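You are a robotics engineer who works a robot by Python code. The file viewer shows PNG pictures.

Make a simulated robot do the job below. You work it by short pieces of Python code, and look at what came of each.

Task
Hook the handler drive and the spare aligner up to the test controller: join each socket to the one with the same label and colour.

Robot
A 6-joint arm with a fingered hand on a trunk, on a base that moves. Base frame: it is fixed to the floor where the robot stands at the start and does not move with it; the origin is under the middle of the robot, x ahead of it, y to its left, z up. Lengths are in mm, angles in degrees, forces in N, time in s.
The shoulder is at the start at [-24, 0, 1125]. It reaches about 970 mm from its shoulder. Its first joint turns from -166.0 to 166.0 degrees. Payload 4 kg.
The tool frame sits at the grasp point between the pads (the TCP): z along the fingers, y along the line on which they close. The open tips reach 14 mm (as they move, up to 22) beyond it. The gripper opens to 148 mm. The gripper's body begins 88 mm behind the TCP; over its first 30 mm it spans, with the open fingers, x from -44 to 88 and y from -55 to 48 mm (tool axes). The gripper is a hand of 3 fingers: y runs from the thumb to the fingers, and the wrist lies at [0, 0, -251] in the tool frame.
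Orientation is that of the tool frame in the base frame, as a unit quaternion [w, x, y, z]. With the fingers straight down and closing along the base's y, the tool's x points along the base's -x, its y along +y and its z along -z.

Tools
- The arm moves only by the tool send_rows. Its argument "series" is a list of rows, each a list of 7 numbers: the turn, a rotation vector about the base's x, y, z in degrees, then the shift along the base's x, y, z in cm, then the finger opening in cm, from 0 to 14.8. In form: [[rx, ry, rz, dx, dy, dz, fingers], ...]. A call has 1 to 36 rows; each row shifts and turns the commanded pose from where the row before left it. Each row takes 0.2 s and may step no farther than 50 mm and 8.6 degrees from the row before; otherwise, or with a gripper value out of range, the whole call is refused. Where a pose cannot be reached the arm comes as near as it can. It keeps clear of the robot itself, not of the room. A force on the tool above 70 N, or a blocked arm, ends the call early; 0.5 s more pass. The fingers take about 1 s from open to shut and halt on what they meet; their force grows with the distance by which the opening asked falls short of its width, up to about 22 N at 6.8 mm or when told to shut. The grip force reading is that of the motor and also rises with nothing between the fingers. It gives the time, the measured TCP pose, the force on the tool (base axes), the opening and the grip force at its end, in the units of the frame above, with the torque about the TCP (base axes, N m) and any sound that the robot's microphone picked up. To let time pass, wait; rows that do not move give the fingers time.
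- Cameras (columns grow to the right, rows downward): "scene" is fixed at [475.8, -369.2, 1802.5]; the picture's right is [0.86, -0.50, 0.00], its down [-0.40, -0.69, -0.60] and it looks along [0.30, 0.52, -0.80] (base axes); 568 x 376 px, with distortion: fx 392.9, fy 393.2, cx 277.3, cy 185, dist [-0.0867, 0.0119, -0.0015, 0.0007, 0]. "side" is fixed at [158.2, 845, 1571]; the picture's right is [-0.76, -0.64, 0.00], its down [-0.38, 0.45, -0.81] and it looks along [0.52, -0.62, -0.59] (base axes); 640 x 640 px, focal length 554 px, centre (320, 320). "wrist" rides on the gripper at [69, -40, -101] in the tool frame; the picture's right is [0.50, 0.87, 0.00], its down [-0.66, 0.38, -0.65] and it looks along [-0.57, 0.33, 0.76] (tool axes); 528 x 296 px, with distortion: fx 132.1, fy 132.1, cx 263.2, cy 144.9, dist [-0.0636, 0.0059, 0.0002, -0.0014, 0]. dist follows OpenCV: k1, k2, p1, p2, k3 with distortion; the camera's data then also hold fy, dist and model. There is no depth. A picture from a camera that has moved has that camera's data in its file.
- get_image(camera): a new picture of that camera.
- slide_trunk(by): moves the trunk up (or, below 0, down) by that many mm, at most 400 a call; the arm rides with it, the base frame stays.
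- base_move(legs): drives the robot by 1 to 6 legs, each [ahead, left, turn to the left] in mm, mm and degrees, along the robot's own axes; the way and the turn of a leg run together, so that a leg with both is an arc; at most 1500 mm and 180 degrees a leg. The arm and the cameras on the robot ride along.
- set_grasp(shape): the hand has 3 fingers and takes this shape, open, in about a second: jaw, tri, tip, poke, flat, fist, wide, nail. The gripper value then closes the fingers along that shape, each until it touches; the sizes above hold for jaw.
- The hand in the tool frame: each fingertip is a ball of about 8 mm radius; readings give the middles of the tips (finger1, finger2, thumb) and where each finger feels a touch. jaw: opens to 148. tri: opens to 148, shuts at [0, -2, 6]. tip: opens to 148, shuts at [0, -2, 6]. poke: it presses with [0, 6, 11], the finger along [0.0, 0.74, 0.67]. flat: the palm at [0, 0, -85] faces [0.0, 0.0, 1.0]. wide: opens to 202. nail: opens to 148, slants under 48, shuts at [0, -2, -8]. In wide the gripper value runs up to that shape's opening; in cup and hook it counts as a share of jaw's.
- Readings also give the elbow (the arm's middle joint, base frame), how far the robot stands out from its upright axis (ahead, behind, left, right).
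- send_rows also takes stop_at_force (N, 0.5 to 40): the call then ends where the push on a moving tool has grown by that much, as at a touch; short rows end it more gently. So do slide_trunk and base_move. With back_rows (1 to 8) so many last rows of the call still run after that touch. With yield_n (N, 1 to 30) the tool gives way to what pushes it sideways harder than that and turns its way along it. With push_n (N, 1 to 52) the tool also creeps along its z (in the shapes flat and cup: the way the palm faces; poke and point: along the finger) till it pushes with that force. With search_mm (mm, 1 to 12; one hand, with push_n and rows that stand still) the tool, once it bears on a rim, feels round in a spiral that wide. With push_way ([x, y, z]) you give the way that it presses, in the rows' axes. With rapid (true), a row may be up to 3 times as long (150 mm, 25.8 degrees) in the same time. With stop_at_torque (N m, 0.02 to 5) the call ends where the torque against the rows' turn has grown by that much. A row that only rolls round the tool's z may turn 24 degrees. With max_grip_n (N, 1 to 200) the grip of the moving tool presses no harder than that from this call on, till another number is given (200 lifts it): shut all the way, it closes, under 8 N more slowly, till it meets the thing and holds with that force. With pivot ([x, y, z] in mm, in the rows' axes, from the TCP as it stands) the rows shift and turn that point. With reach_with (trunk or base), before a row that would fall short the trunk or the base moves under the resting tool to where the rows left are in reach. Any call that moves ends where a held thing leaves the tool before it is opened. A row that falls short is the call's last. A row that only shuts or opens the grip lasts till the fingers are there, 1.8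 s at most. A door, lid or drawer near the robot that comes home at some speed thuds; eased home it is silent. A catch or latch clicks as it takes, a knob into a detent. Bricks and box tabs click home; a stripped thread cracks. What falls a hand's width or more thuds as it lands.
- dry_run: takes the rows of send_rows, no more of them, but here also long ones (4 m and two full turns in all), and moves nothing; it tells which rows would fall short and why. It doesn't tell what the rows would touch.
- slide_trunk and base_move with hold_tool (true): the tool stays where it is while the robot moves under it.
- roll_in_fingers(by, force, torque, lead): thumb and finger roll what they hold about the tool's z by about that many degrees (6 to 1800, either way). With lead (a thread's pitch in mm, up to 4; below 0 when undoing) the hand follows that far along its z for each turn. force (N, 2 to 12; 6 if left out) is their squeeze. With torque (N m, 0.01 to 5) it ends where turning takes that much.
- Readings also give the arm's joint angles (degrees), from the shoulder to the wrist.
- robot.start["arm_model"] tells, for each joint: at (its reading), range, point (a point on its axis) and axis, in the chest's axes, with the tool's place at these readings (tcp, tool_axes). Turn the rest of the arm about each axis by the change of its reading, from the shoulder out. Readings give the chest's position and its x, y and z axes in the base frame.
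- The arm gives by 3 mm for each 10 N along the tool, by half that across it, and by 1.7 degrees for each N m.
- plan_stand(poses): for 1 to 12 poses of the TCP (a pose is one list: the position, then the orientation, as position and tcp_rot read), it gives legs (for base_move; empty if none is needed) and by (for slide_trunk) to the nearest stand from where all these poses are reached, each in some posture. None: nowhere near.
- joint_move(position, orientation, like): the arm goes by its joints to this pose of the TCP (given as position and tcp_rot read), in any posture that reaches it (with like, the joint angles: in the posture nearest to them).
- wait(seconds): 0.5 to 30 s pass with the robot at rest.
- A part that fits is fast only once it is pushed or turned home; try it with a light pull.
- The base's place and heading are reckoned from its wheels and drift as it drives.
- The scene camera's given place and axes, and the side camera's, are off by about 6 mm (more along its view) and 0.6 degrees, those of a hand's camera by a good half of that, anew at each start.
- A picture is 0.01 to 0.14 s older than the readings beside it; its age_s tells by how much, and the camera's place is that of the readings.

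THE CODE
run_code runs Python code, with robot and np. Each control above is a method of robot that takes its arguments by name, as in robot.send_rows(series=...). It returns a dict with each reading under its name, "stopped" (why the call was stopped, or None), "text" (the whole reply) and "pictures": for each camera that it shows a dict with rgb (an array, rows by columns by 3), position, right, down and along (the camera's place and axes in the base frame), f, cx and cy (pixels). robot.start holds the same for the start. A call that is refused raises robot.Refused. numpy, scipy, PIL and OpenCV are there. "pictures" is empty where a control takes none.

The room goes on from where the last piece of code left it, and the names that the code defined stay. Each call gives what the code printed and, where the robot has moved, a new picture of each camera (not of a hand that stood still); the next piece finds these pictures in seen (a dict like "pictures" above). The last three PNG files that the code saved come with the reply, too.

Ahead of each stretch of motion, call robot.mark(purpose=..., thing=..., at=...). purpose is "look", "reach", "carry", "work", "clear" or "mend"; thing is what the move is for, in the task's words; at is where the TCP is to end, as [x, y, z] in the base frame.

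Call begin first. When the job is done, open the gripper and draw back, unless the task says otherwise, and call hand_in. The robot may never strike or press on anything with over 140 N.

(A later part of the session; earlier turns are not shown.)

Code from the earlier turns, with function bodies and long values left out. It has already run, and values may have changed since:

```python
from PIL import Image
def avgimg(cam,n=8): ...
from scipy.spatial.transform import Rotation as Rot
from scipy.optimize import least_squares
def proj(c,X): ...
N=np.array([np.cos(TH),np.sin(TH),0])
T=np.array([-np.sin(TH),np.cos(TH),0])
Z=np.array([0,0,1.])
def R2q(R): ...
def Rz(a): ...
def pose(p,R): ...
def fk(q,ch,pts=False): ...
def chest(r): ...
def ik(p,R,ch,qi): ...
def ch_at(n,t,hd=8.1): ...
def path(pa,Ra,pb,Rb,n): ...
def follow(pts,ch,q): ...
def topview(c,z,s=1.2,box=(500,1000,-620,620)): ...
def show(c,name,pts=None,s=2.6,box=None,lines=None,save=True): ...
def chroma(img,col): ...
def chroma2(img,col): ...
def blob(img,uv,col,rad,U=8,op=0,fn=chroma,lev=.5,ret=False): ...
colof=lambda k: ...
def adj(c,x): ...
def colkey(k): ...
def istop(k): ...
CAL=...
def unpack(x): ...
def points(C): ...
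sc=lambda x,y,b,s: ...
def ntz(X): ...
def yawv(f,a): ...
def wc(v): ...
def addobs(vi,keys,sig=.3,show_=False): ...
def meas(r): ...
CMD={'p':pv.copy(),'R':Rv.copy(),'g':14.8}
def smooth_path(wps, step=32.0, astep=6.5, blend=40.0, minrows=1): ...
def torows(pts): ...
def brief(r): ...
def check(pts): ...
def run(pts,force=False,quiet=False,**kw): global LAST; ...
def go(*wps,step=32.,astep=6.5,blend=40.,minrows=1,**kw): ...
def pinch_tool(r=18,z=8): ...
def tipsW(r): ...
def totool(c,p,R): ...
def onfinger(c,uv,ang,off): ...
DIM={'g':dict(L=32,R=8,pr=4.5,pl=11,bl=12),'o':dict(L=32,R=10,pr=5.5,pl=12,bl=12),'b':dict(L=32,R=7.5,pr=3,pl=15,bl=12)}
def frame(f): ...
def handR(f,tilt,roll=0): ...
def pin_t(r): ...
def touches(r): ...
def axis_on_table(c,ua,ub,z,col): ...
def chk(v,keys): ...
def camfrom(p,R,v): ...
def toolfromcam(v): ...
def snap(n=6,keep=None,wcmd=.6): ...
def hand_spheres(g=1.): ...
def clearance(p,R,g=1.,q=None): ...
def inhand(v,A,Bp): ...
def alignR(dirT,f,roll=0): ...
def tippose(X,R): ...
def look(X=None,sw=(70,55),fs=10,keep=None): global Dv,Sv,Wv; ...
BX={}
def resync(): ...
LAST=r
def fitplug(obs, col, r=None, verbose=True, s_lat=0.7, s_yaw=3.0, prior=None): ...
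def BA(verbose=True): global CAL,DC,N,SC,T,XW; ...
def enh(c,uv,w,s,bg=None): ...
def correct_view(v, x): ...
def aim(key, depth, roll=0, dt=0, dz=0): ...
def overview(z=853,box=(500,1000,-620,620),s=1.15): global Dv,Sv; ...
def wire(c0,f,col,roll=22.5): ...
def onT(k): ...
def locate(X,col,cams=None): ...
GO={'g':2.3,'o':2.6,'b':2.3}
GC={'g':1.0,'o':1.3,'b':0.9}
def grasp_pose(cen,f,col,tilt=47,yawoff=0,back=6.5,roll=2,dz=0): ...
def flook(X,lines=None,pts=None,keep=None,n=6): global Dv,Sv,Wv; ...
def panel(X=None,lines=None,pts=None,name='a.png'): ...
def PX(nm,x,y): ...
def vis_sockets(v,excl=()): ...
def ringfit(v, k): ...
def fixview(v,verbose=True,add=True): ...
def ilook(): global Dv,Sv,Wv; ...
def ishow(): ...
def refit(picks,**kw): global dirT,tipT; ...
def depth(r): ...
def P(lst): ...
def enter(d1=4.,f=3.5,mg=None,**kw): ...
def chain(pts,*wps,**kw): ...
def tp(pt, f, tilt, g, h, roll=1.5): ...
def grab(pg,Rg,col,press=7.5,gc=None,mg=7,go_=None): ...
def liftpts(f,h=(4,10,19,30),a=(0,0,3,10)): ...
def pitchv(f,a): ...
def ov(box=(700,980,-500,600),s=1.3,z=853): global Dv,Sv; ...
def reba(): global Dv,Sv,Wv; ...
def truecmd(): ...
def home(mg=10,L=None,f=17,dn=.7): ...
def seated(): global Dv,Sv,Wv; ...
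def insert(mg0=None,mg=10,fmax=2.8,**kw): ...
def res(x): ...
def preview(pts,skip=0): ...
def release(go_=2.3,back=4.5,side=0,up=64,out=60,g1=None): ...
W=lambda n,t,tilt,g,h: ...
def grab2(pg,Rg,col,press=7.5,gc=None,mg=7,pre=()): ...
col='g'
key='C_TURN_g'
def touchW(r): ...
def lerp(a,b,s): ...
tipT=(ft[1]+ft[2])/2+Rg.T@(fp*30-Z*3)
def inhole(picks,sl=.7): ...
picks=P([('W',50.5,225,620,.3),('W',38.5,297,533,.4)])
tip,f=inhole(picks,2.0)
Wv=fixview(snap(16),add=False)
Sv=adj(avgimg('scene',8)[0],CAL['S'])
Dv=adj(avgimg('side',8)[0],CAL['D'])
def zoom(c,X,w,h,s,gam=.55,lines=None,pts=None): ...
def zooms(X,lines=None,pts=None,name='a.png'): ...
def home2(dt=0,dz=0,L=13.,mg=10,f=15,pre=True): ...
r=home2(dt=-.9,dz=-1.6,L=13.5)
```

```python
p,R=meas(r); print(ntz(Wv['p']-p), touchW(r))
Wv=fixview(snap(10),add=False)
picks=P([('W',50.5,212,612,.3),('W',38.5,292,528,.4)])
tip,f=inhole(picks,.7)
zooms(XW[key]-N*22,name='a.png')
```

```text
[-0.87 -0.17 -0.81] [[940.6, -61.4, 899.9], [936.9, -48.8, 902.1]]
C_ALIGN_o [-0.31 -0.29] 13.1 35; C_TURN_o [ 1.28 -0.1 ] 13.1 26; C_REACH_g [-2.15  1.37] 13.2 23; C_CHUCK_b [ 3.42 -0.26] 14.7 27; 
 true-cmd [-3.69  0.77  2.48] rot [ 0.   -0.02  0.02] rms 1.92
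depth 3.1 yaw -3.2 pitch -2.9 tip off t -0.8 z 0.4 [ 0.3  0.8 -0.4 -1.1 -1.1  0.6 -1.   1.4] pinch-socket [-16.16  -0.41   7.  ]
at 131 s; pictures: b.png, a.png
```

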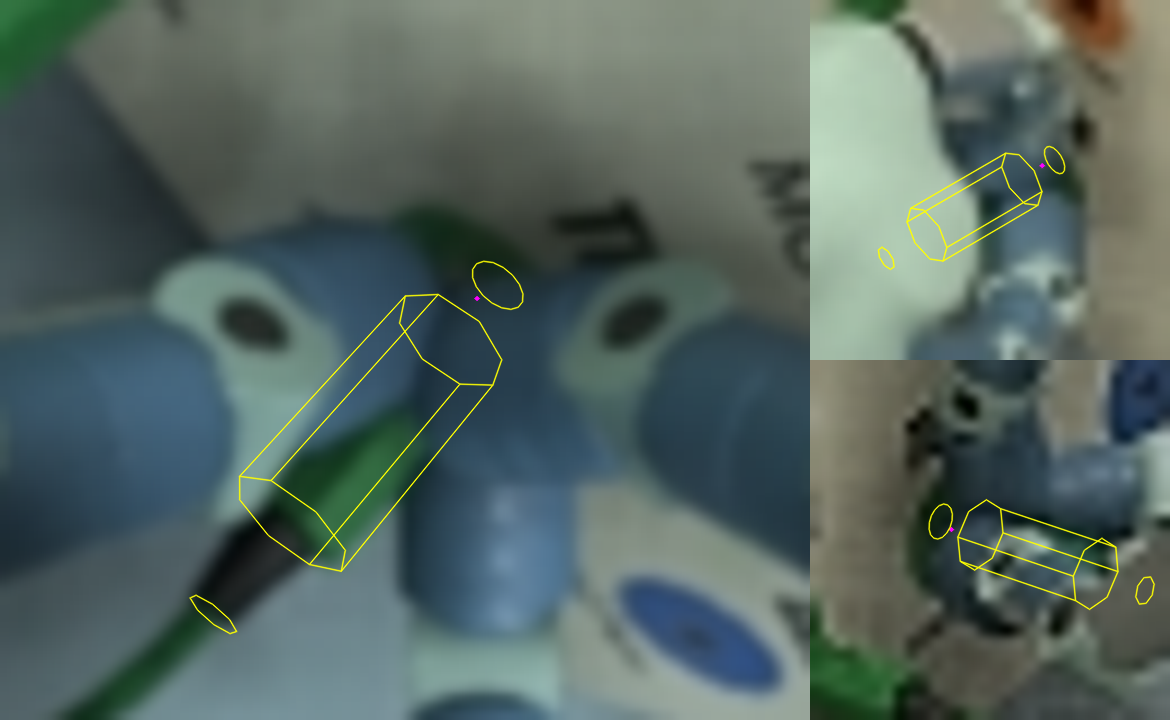

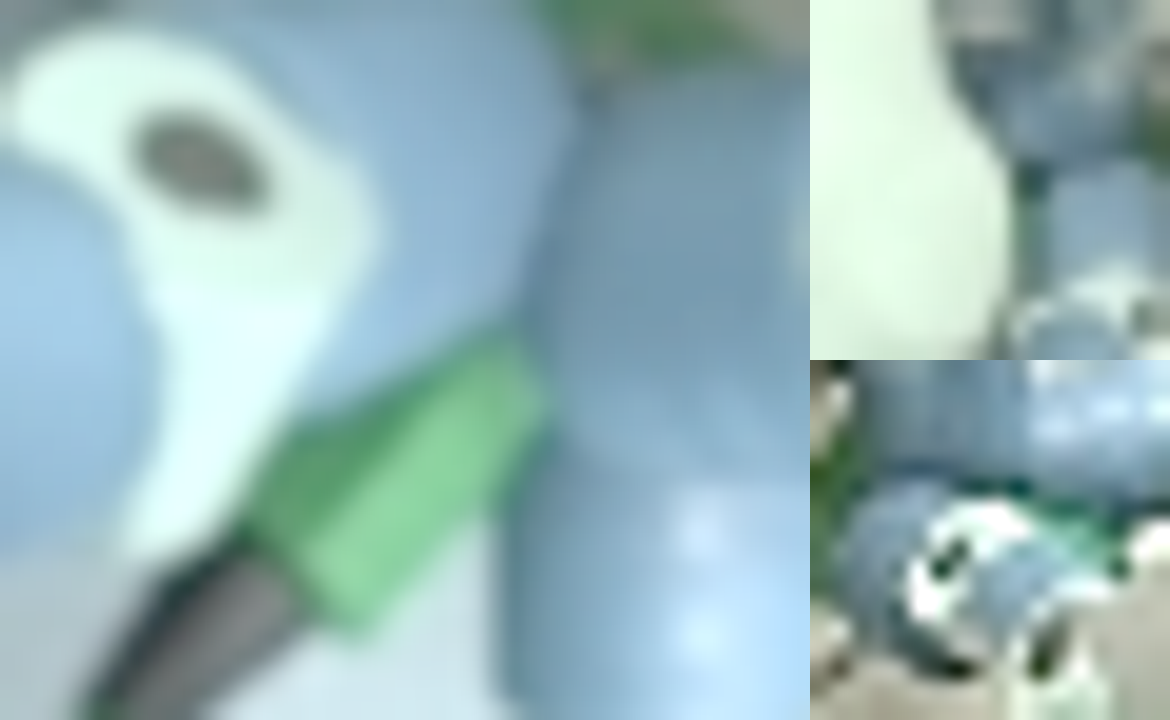

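```python
def encl(depth0,tilt=58,back=8.5,dz=0,dt=0,yaw=0):
    # tool pose whose three tips enclose the plug evenly; pinch 'back' mm ahead of the plug's rear face... 
    d=DIM[col]; R=handR(yawv(N,yaw),tilt,0); r_=d['R']+7.7
    c=XW[key]+N*(depth0-d['pl']-d['L']+back+r_/2*np.cos(np.radians(tilt)))+Z*(1.2+dz)+T*dt
    return c-R@np.array([0,0,5.]),R
def axis_from_tips(r):
    X=ntz(Wv['p']+np.array(r['fingertips'])@Wv['R'].T-XW[key]); A=2*(X[1:,1:]-X[0,1:]); b=(X[1:,1:]**2).sum(1)-(X[0,1:]**2).sum(); c=np.linalg.solve(A,b)
    print('tips',X.round(1).tolist(),'circumcentre t,z',c.round(1),'radius',np.linalg.norm(X[0,1:]-c).round(1)); return c
truecmd_p,truecmd_R=Wv['p'].copy(),Wv['R'].copy()
pe,Re=encl(3.1,back=6,dz=-.5,dt=.5)
p0,R0=truecmd_p,truecmd_R
def slerp(R0,R1,s): return Rot.from_rotvec(Rot.from_matrix(R1@R0.T).as_rotvec()*s).as_matrix()@R0
d=pe-p0; print(ntz(d)); dn=N*(d@N); dl=d-dn
pts=[(p0+N*1,R0,1.65),(p0-N*2,R0,1.7),(p0+dn*.6+dl*.15,slerp(R0,Re,.3),2.05),(p0+dn*.95+dl*.6,slerp(R0,Re,.7),2.1),(pe,Re,2.1),(pe,Re,1.5),(pe,Re,1.0),(pe,Re,1.0)]
robot.mark(purpose='work',thing='plug into '+key,at=list(map(float,pe)))
r=run(pts,max_grip_n=8); print(touchW(r)); seated(); axis_from_tips(r)
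```

```text
[-13.39   0.38 -10.27]
t 133.4 ntz [922.01 -52.42 902.2 ] err [-0.58  1.94  1.69] [ 0.2  -0.1   0.04] F [-0.46 -0.44  1.6 ] M [0.03, -0.06, 0.03] gap 18.8 8.2 q [1.0, 38.0, 0.0, 119.7, -10.4, -43.7, 63.5] 
  tips [[10.6, 6.6, 3.5], [-14.2, 8.3, 3.8], [0.2, -13.6, 5.0]] ['mean force: [-0.92, -0.6, 2.34]', 'touch: [[9.6, 4.3, 12.2], [-9.6, 3.1, 3.8], [-3.3, -9.4, 5.8]]', "joints allow a turn about the tool's z of: [110.0, -230.0]"] stopped: None
[[937.9, -51.3, 904.6], [921.7, -59.9, 894.4], [922.9, -45.9, 892.7]]

 true-cmd [-0.2   1.38  1.44] rot [ 0.01 -0.02  0.02] rms 0.53
tips [[-20.4, 1.5, 13.5], [-31.0, -12.4, -4.2], [-29.2, 13.8, -3.4]] circumcentre t,z [ 0.6 -0.1] radius 13.6
at 133 s; pictures: scene, wrist, side, a.png
```

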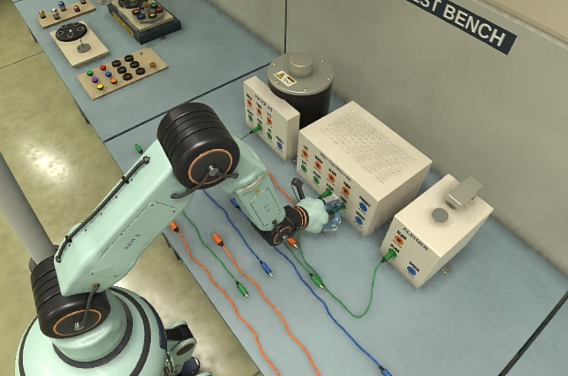

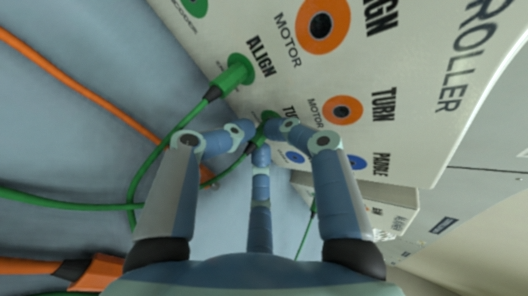

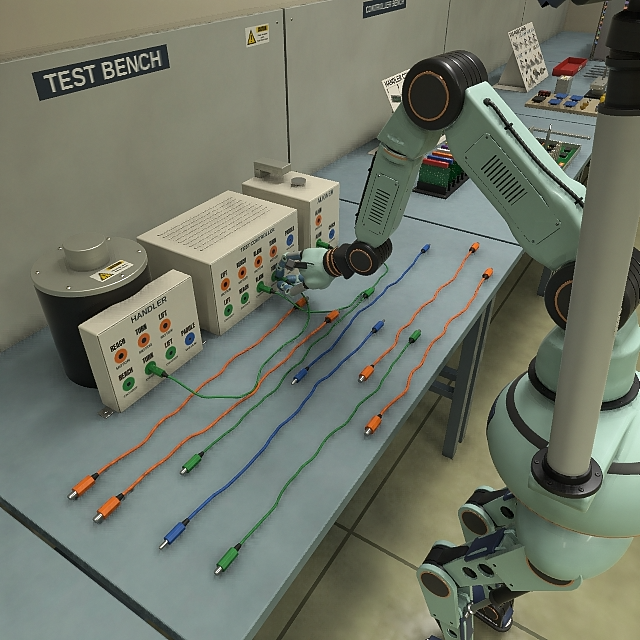

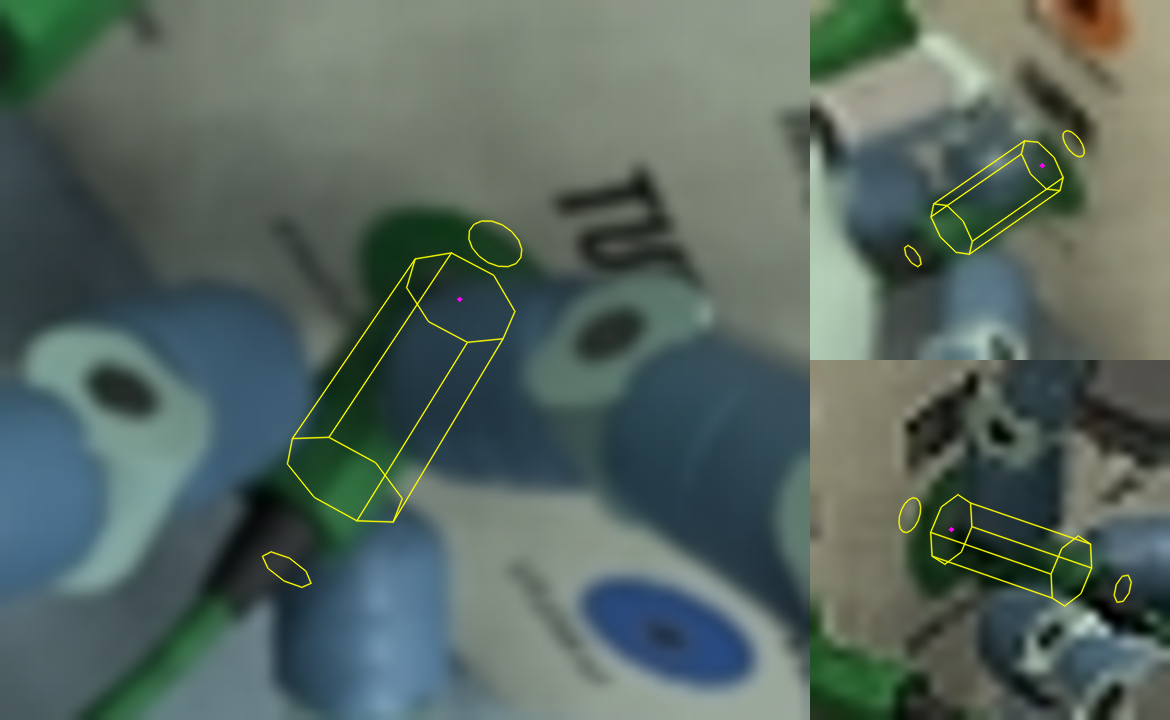

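```python
picks=P([('W',50.5,226,603,.3),('W',38.5,292,517,.4)])
cams={'W':wc(Wv)}
for zz in (-3,-1.5,0):
    def res(x):
        tip=XW[key]+N*x[0]; f=N+T*x[1]-Z*zz/40; f/=np.linalg.norm(f)
        return np.concatenate([(proj(cams[a],tip-f*s)[0]-uv)/sg for a,s,uv,sg in picks])
    s=least_squares(res,[3,0]); print('rear z',zz,'depth %.1f rear t %.1f'%(s.x[0],-s.x[1]*40),s.fun.round(1))
r=home2(dt=-1.1,dz=1.0,L=11,mg=15,f=18); seated(); axis_from_tips(r)
```

```text
rear z -3 depth 4.2 rear t 0.9 [-0.1  0.3  0.2 -0.5]
rear z -1.5 depth 3.4 rear t 2.0 [-0.2  0.3  0.2 -0.5]
rear z 0 depth 2.5 rear t 3.1 [-0.2  0.3  0.2 -0.4]
t 135.2 ntz [927.17 -52.3  906.4 ] err [-6.42  3.16  4.89] [ 0.2  -0.1   0.04] F [-11.4  -0.    7.6] M [0.01, -0.06, 0.0] gap 19.7 15.1 q [1.0, 38.0, 0.0, 118.6, -10.7, -42.4, 63.8] 
  tips [[7.0, 2.8, 0.7], [-13.2, 8.1, 3.6], [0.4, -12.3, 3.9]] ['touch: [[4.3, 1.8, 9.8], [-9.7, 4.3, 3.6], [-2.8, -7.4, 3.3]]', "joints allow a turn about the tool's z of: [110.0, -230.0]"] stopped: None
depth [ 6.08  1.18 -0.87] tips [[-20.6, 3.6, 15.2], [-26.0, -11.0, 1.0], [-24.9, 13.4, 2.3]]

 true-cmd [-5.83  1.79  3.6 ] rot [-0.02 -0.03  0.04] rms 0.79
tips [[-20.0, 2.3, 13.9], [-25.4, -12.4, -0.3], [-24.3, 12.1, 1.0]] circumcentre t,z [-0.2  1.8] radius 12.3
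at 135 s; pictures: scene, wrist, side, a.png
```

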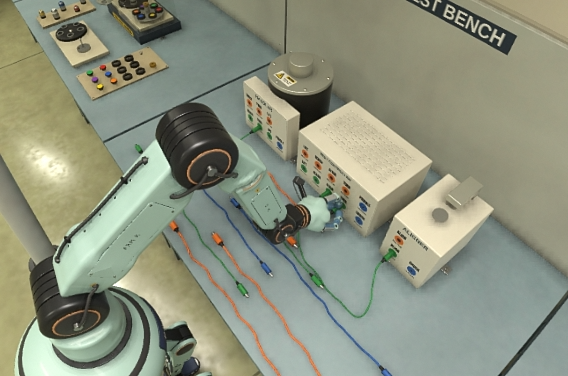

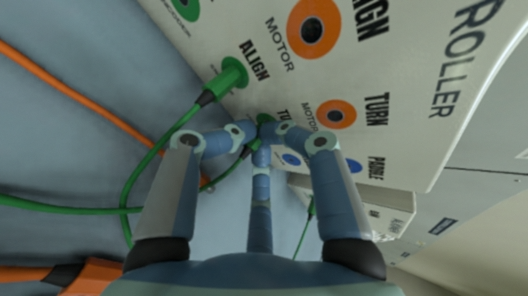

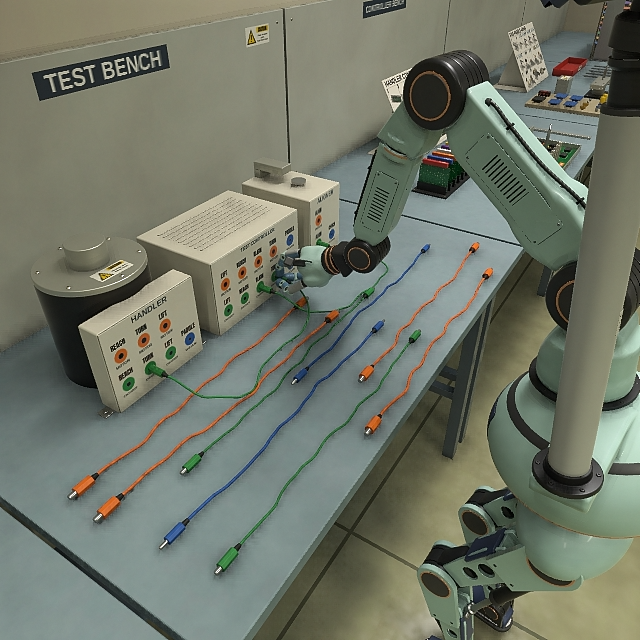

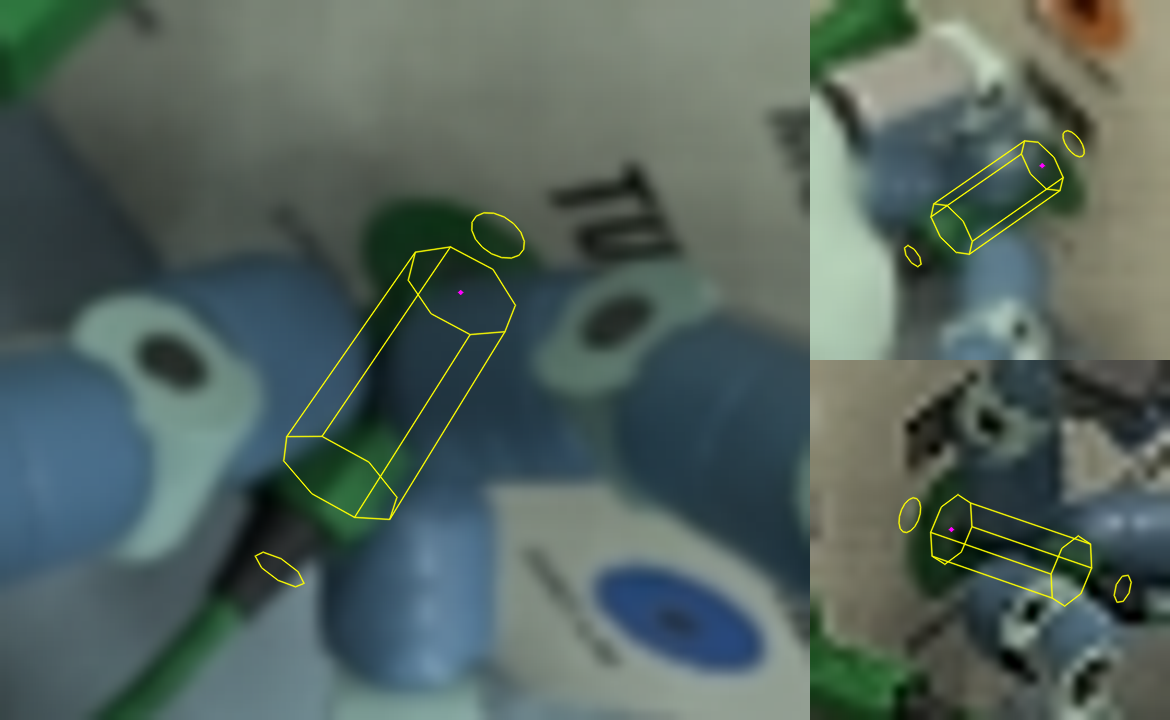

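```python
def regrip(depth0,tilt=72,back=6.5,dz=-.4,dt=0,gopen=None,mg=8,dry=False):
    gopen=gopen or GO[col]-.15; g1=max(LAST['finger_gap']/10-.1,1.65) if False else GO[col]-.6
    pe,Re=encl(depth0,tilt=tilt,back=back,dz=dz,dt=dt)
    p0,R0=Wv['p'].copy(),Wv['R'].copy(); d=pe-p0; dn=N*(d@N); dl=d-dn
    n=max(3,int(np.ceil(np.degrees(Rot.from_matrix(Re@R0.T).magnitude())/7.5)))
    pts=[(p0+N*.5,R0,g1+.15)]+[(p0+dn*min(1,(i/n)*1.3)+dl*(i/n),slerp(R0,Re,i/n),gopen) for i in range(1,n+1)]+[(pe,Re,GC[col]+.4),(pe,Re,GC[col]),(pe,Re,GC[col])]
    print('shift',ntz(d)); ok,Q,dq=check(pts); print(ok,dq,Q[-1].round(0),clearance(pe,Re,1.5,Q[-1]))
    if dry: return
    robot.mark(purpose='work',thing='plug into '+key,at=list(map(float,pe)))
    r=run(pts,max_grip_n=mg); print(touchW(r)); seated(); axis_from_tips(r); return r
regrip(3.8,dry=True)
```

```text
shift [-6.11 -1.19 -5.61]
True 8.384404815365478 [  2.  46. 121.  -9. -67.  61.] ((8.4, 'C', 5), (26.8, 11))
at 135 s; pictures: none, as the robot has not moved
```

```python
r=regrip(3.8,dt=.3)
```

```text
shift [-6.11 -0.89 -5.61]
True 8.385649087675908 [  2.  46. 121.  -9. -67.  61.] ((8.4, 'C', 5), (26.8, 11))
t 137.7 ntz [920.71 -52.35 901.8 ] err [-0.94  2.21  2.29] [-0.02  0.07  0.07] F [-1.18  0.26  0.3 ] M [0.02, -0.05, -0.02] gap 17.9 5.5 q [1.6, 45.5, 0.0, 121.8, -9.3, -66.8, 61.1] 
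  tips [[9.8, 5.9, 4.6], [-12.2, 7.8, 4.7], [0.7, -14.0, 4.7]] ['mean force: [-0.25, -0.43, -0.05]', 'touch: [[4.6, 2.6, 6.6], [-9.1, 3.5, 4.2], [-2.2, -8.7, 3.7]]', "joints allow a turn about the tool's z of: [110.0, -230.0]"] stopped: None
[[928.6, -52.3, 904.8], [922.8, -59.9, 894.7], [922.3, -45.9, 894.7]]

 true-cmd [-1.57  0.79  0.34] rot [-0.01 -0.03  0.03] rms 0.73
tips [[-24.3, 0.9, 12.1], [-29.8, -11.8, -5.1], [-29.8, 13.6, -4.8]] circumcentre t,z [ 0.9 -1.1] radius 13.2
at 138 s; pictures: scene, wrist, side, a.png
```

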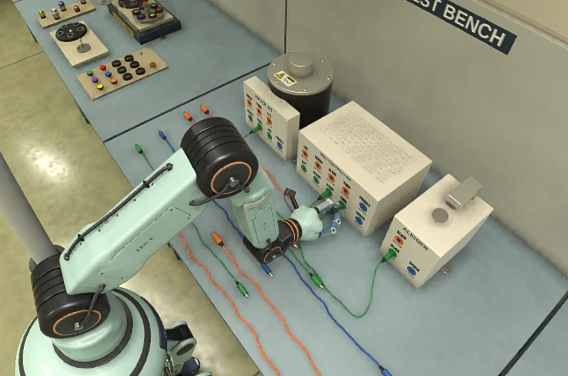

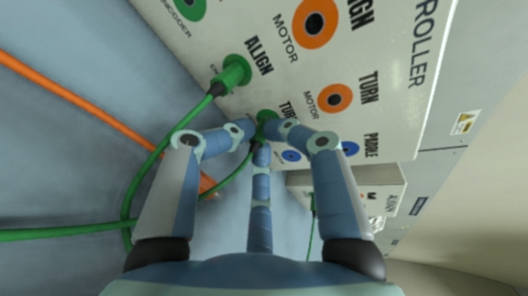

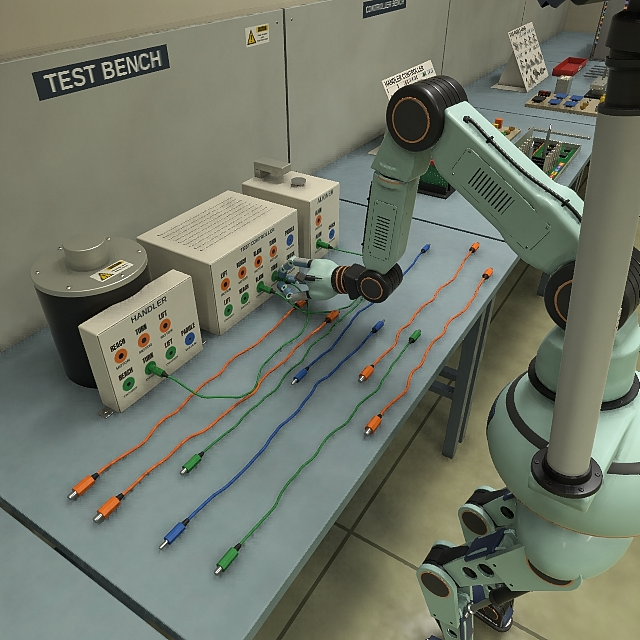

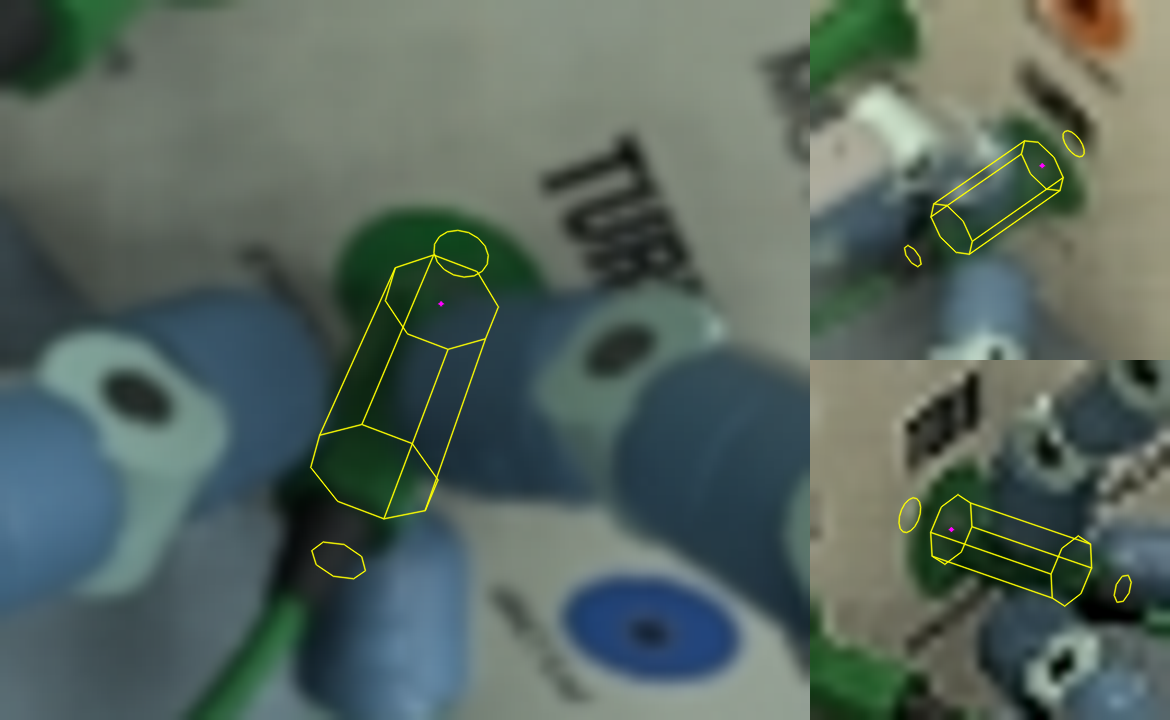

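```python
r=home2(dt=-.9,dz=.8,L=12,mg=13,f=20); seated(); axis_from_tips(r)
```

```text
t 139.6 ntz [926.83 -52.56 905.  ] err [-6.81  2.91  4.69] [ 0.05 -0.07 -0.16] F [-15.89  -1.12   7.1 ] M [0.02, -0.04, -0.03] gap 15.4 13.6 q [1.4, 45.3, 0.0, 120.5, -9.1, -65.4, 61.3] 
  tips [[5.3, 2.7, 1.4], [-11.5, 8.2, 5.0], [0.0, -13.1, 4.5]] ['touch: [[1.1, 2.4, 8.5], [-9.1, 4.2, 5.6], [-3.6, -9.1, 4.7]]', "joints allow a turn about the tool's z of: [110.0, -230.0]"] stopped: None
depth [7.26 0.77 5.56] tips [[-22.3, 2.6, 13.1], [-22.6, -10.5, 0.7], [-23.2, 13.7, 0.2]]

 true-cmd [-6.7   1.73  3.69] rot [-0.02 -0.02  0.05] rms 0.84
tips [[-22.2, 1.4, 12.1], [-22.4, -11.7, -0.3], [-23.1, 12.5, -0.8]] circumcentre t,z [ 0.4 -0. ] radius 12.1
at 140 s; pictures: scene, wrist, side, a.png
```

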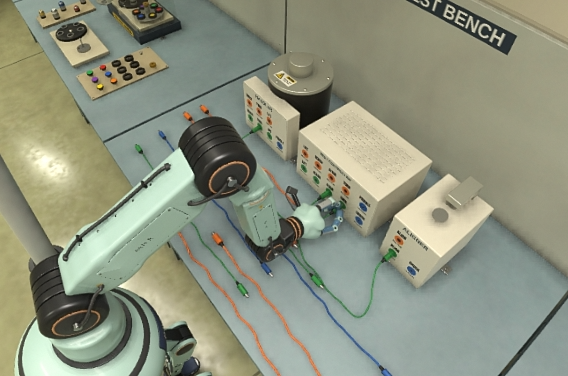

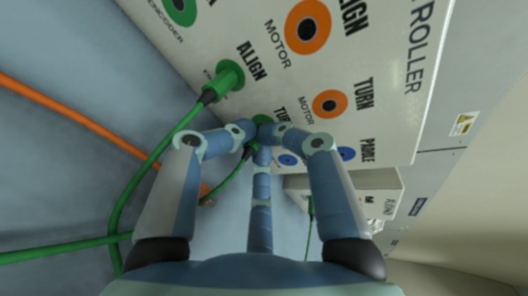

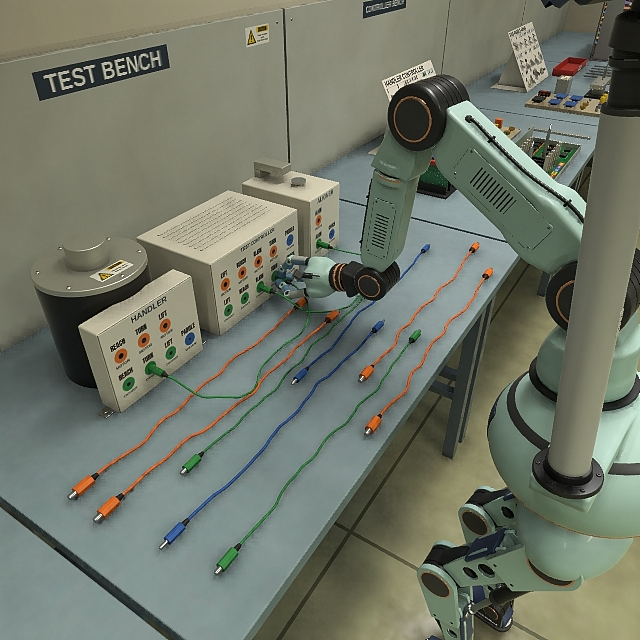

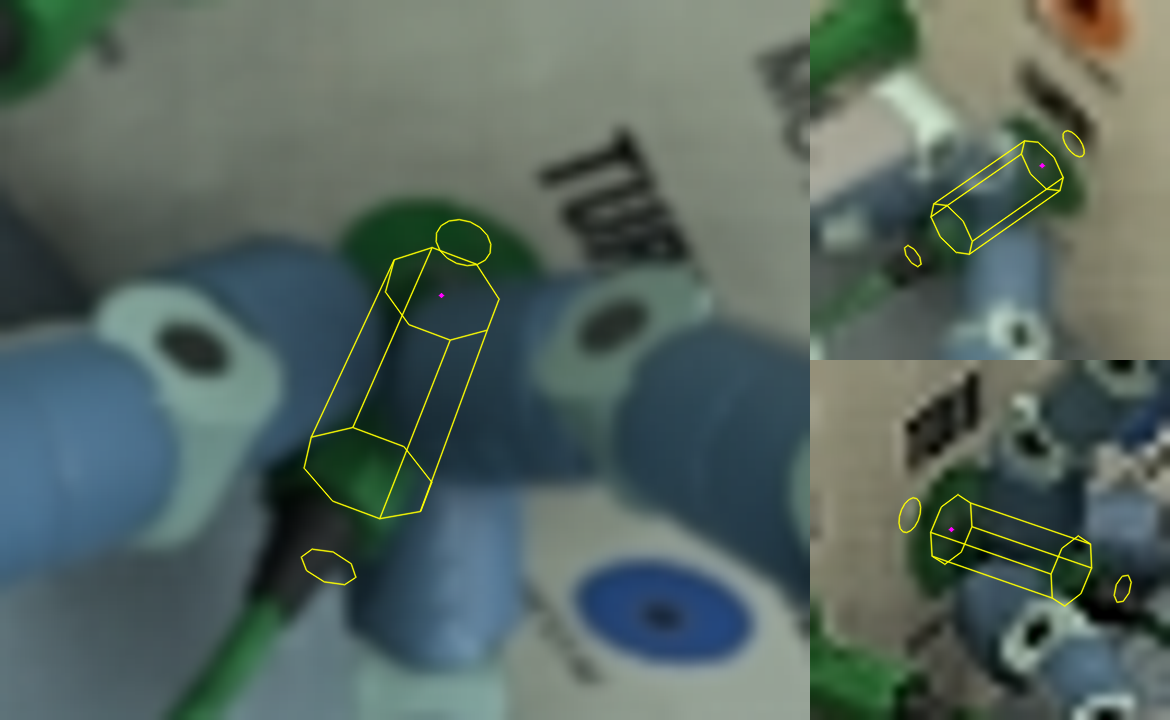

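```python
Sv=adj(avgimg('scene',8)[0],CAL['S']); Dv=adj(avgimg('side',8)[0],CAL['D'])
X=XW[key]-N*35
L=[np.array([XW[key]+N*5,XW[key]-N*80])]
a=np.hstack([zoom(c,X,32,32,18,gam=.75) for c in (Sv,Dv)]); b=np.hstack([zoom(c,X,32,32,18,gam=.75,lines=L,pts=[XW[key]-N*d for d in (0,10,20,30,40,50,60)]) for c in (Sv,Dv)])
Image.fromarray(np.vstack([a,b])).save('a.png')
panel(XW[key]-N*25,lines=L,pts=[XW[key]-N*d for d in (0,10,20,30,40,50,60)],name='b.png')
```

```text
at 140 s; pictures: a.png, b.png
```

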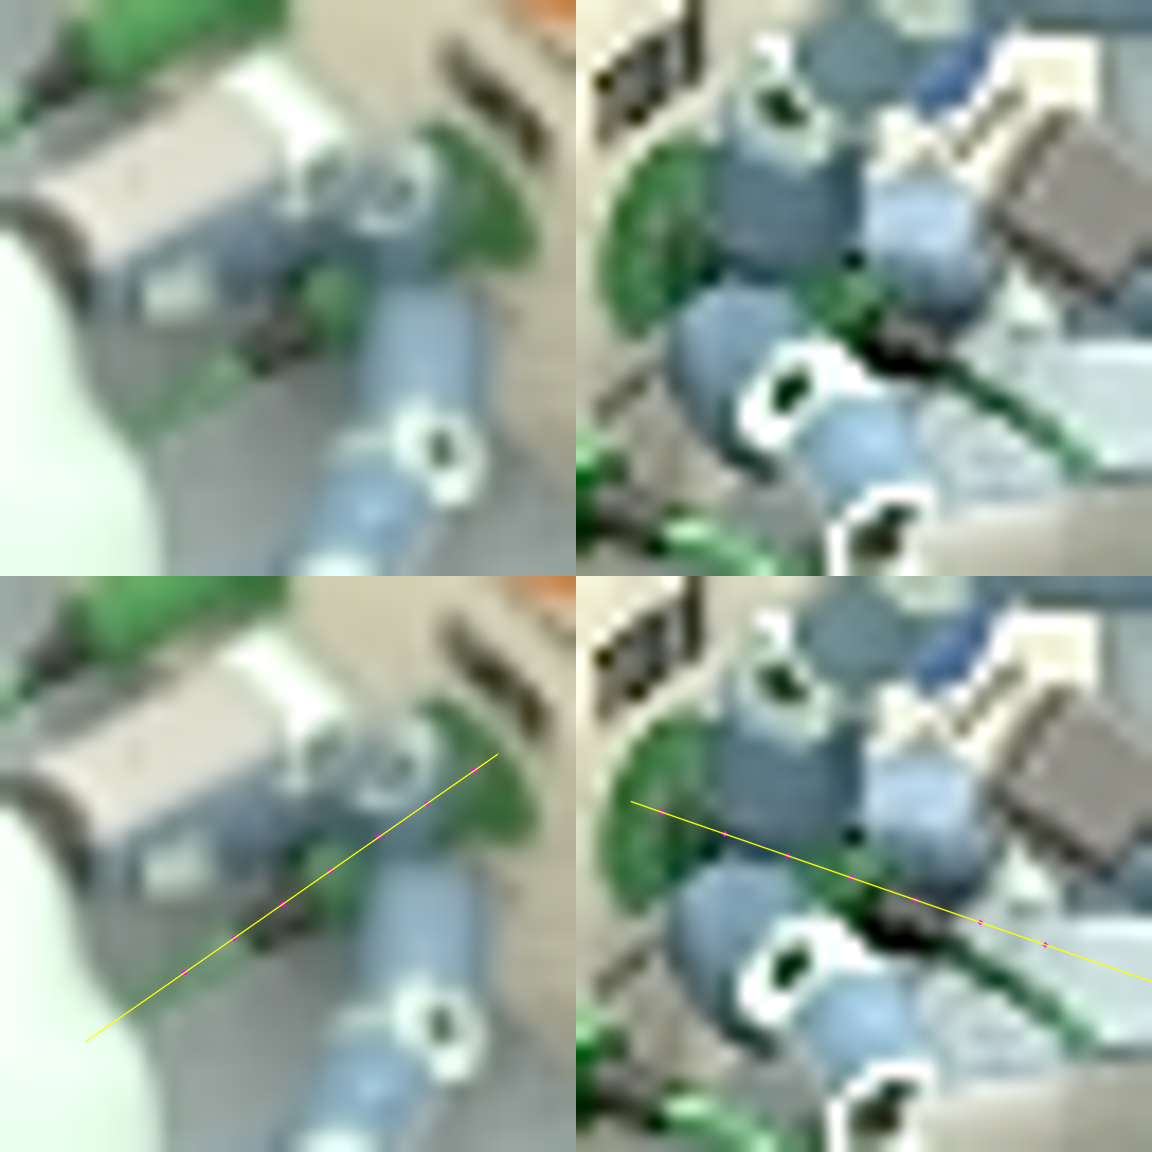

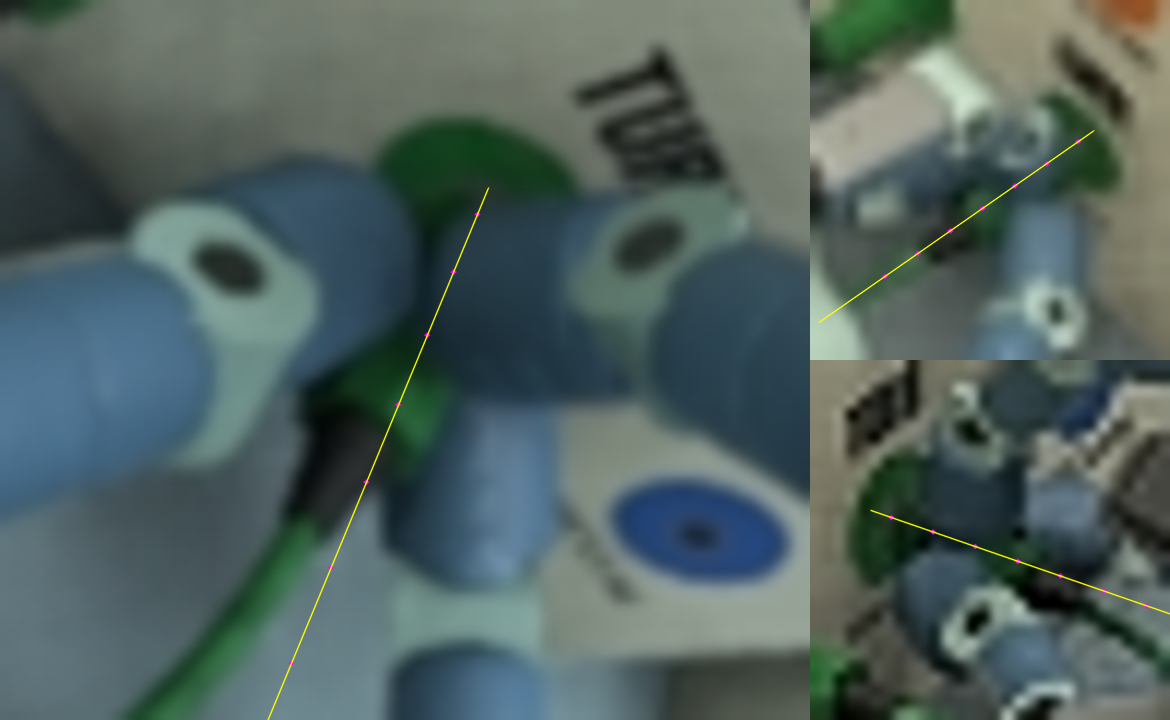

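```python
def bootpose(depth0,tilt=76,behind=8.3,dz=0,dt=0):
    d=DIM[col]; R=handR(N,tilt,0)
    c=XW[key]+N*(depth0-d['pl']-d['L']-behind+5.3*np.cos(np.radians(tilt)))+Z*(1.0+dz)+T*dt
    return c-R@np.array([0,0,4.8]),R
def toboot(depth0,tilt=76,dz=-3,dt=0,behind=8.3,gopen=None,mg=6,gc=.3,dry=False,look=True):
    gopen=gopen or GO[col]-.2; g1=GO[col]-.45
    pe,Re=bootpose(depth0,tilt,behind,dz,dt)
    p0,R0=Wv['p'].copy(),Wv['R'].copy(); d=pe-p0; dn=N*(d@N); dl=d-dn
    n=max(3,int(np.ceil(np.degrees(Rot.from_matrix(Re@R0.T).magnitude())/8.)))
    pts=[(p0+N*.5,R0,g1)]+[(p0+dn*min(1,(i/n)*1.15)+dl*(i/n),slerp(R0,Re,i/n),gopen) for i in range(1,n+1)]+[(pe,Re,1.2),(pe,Re,gc),(pe,Re,gc)]
    print('shift',ntz(d)); ok,Q,dq=check(pts); print(ok,dq,Q[-1].round(0),clearance(pe,Re,1.,Q[-1]))
    if dry: return
    robot.mark(purpose='work',thing='plug into '+key,at=list(map(float,pe)))
    r=run(pts,max_grip_n=mg); print(touchW(r))
    if look: axlook(); axis_from_tips(r)
    return r
def axlook():
    global Wv,Sv,Dv
    Wv=fixview(snap(6),add=False,verbose=False); Sv=adj(avgimg('scene',3)[0],CAL['S']); Dv=adj(avgimg('side',3)[0],CAL['D'])
    panel(XW[key]-N*28,lines=[np.array([XW[key]+N*5,XW[key]-N*80])],pts=[XW[key]-N*d for d in (0,10,20,30,40,50,60)])
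r=toboot(4.3,dz=-2.8,dt=.3)
```

```text
shift [-20.49  -0.83  -7.47]
True 3.482050123623466 [  2.  49. 123.  -9. -75.  60.] ((25.0, 'C', 5), (21.2, 11))
t 142.0 ntz [906.16 -51.73 896.9 ] err [-0.29  2.83  0.38] [-0.11 -0.2  -0.  ] F [-1.63 -0.89  1.6 ] M [-0.01, -0.01, 0.01] gap 15.1 5.4 q [1.9, 48.5, 0.0, 123.5, -9.1, -75.8, 60.2] 
  tips [[9.8, 5.3, 3.3], [-9.6, 6.2, 4.4], [-0.1, -10.2, 4.2]] ['mean force: [-1.58, -0.75, 1.88]', 'touch: [[6.3, 3.6, 8.8], [-6.2, 1.5, 4.3], [-1.0, -4.4, 4.3]]', "joints allow a turn about the tool's z of: [110.0, -230.0]"] stopped: None
[[916.4, -51.7, 901.8], [909.2, -56.1, 891.4], [909.6, -48.4, 892.9]]

 true-cmd [-0.14  1.55  0.12] rot [ 0.01 -0.02  0.  ] rms 0.58
tips [[-40.1, 2.2, 9.5], [-43.0, -8.3, -6.6], [-43.2, 10.6, -6.6]] circumcentre t,z [ 1.1 -1.3] radius 10.9
at 142 s; pictures: scene, wrist, side, a.png
```

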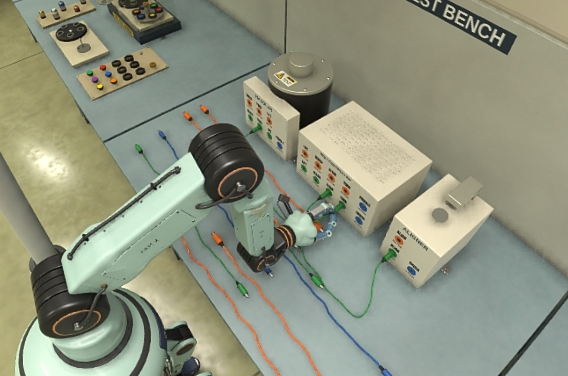

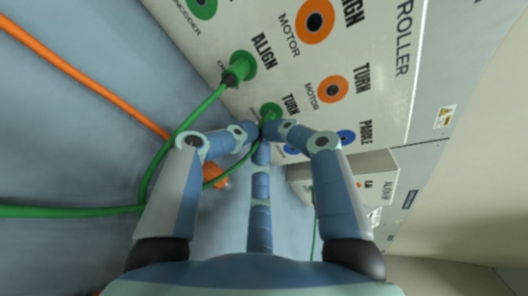

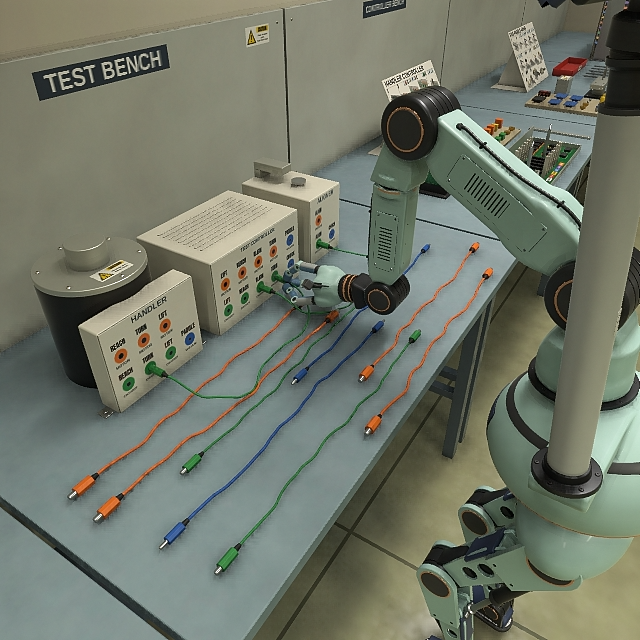

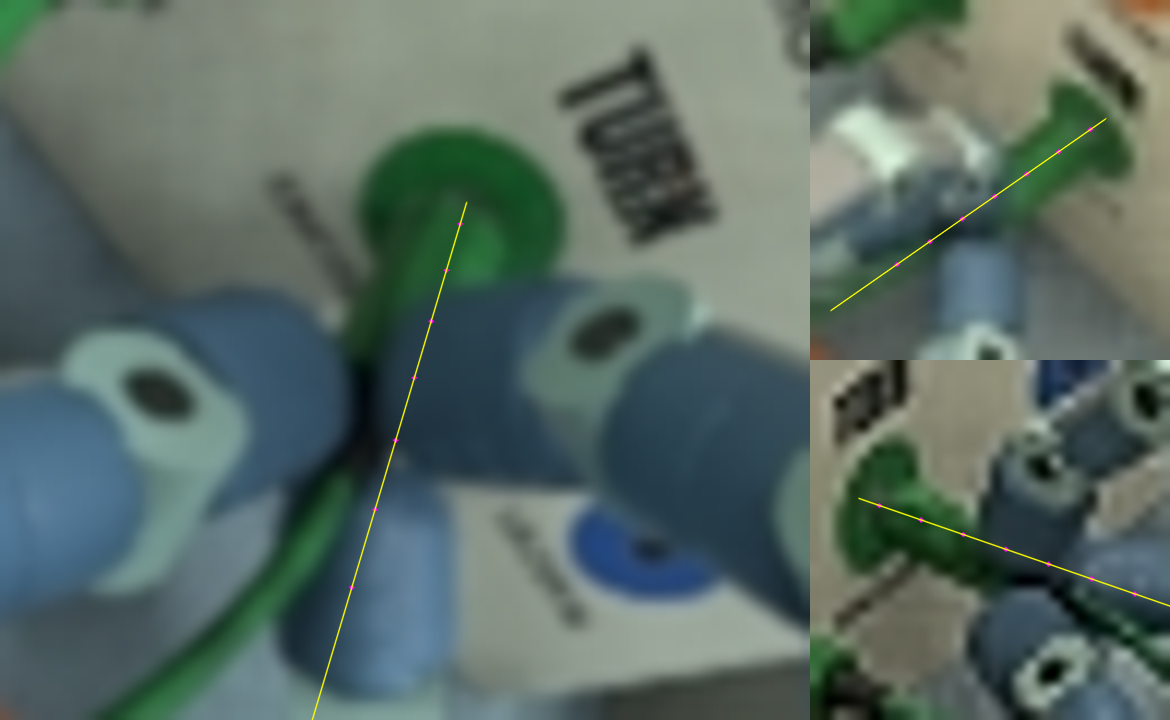

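```python
p0=CMD['p'].copy(); R0=CMD['R']; g=CMD['g']; o=Z*4.3-T*1.1+N*1
r=run([(p0+o*.5,R0,g),(p0+o,R0,g),(p0+o,R0,g),(p0+o,R0,g)],max_grip_n=7); print(touchW(r)); axlook(); axis_from_tips(r)
```

```text
t 143.1 ntz [908.35 -52.73 902.  ] err [0.9  2.93 1.18] [-0.12 -0.24 -0.16] F [-5.38  0.51 -0.2 ] M [0.0, -0.01, 0.02] gap 12.0 5.0 q [2.0, 47.7, 0.0, 123.8, -9.2, -75.2, 60.3] 
  tips [[8.3, 3.6, 3.0], [-9.6, 5.2, 3.9], [0.3, -10.5, 4.8]] ['mean force: [-4.84, -0.46, 0.46]', 'touch: [[5.2, 1.9, 9.4], [-5.9, 0.7, 5.8], [-0.7, -4.3, 4.7]]', "joints allow a turn about the tool's z of: [110.0, -230.0]"] stopped: None
[[918.8, -51.8, 905.1], [912.8, -56.3, 896.0], [912.3, -49.4, 898.2]]

 true-cmd [-1.12  1.95  0.12] rot [ 0.03 -0.05  0.02] rms 0.59
tips [[-40.9, 2.2, 11.8], [-43.6, -8.2, -2.7], [-42.6, 10.4, -2.2]] circumcentre t,z [1.  1.7] radius 10.2
at 143 s; pictures: scene, wrist, side, a.png
```

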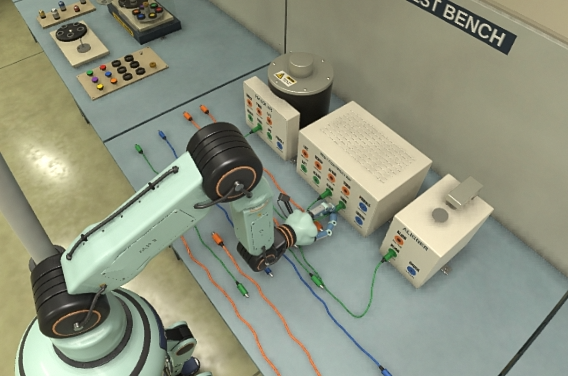

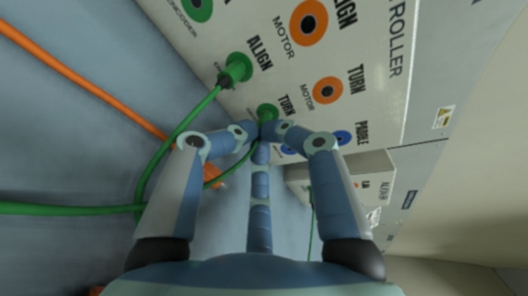

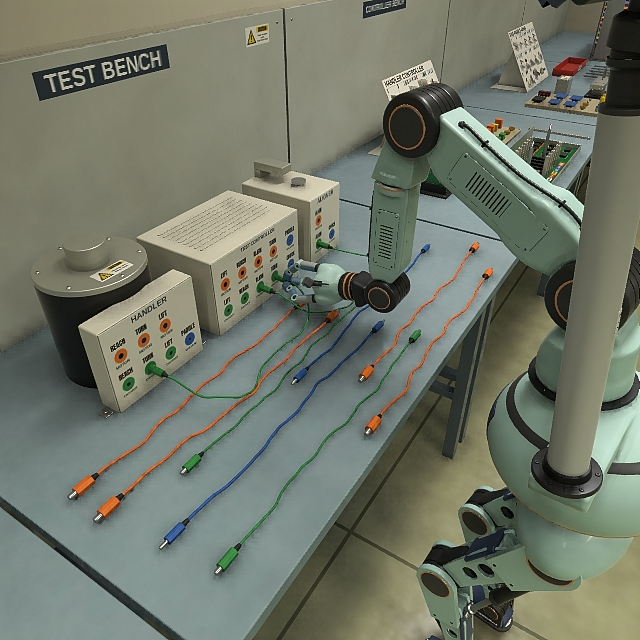

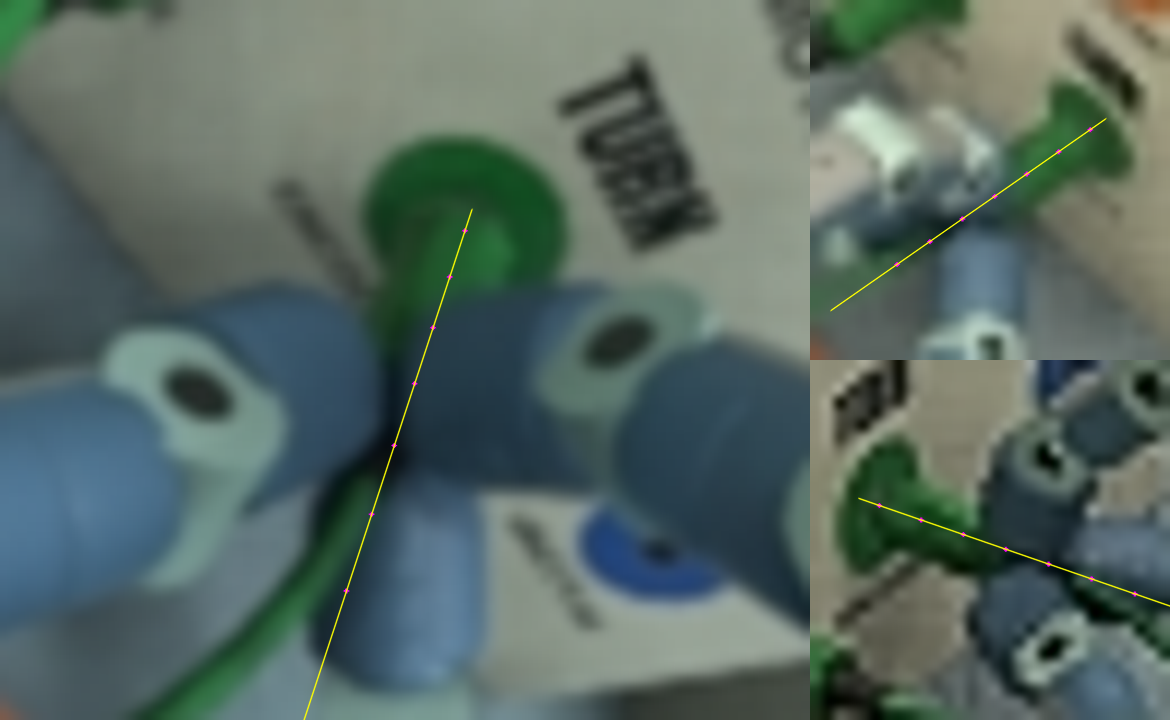

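```python
r=home2(dt=-.9,dz=.5,L=14,mg=9,f=20,pre=False); print(touchW(r)); axlook(); axis_from_tips(r)
```

```text
t 144.9 ntz [913.24 -53.88 904.9 ] err [-8.21  2.68  3.58] [-0.24  0.01 -0.13] F [-20.38  -1.54   3.4 ] M [-0.02, 0.06, -0.06] gap 11.1 4.8 q [1.9, 47.5, 0.0, 122.6, -9.1, -73.6, 60.5] 
  tips [[7.1, 3.0, 2.6], [-10.0, 4.7, 3.8], [0.3, -10.5, 4.8]] ['touch: [[4.5, 1.1, 8.1], [-7.9, 2.9, 10.5], [-1.1, -6.2, 7.1]]', "joints allow a turn about the tool's z of: [110.0, -230.0]", 'heard: snap'] stopped: None
depth [-6.26 -0.54  7.69] tips [[-34.7, 2.0, 14.5], [-37.0, -8.1, 0.7], [-35.6, 10.2, 1.7]]
[[922.2, -52.6, 907.2], [922.1, -60.4, 897.1], [919.2, -49.1, 899.2]]

 true-cmd [-8.2   1.43  1.72] rot [-0.02 -0.01  0.03] rms 1.11
tips [[-34.7, 0.7, 12.7], [-36.9, -9.3, -1.2], [-35.6, 9.0, -0.1]] circumcentre t,z [-0.4  2.9] radius 9.8
at 145 s; pictures: scene, wrist, side, a.png
```

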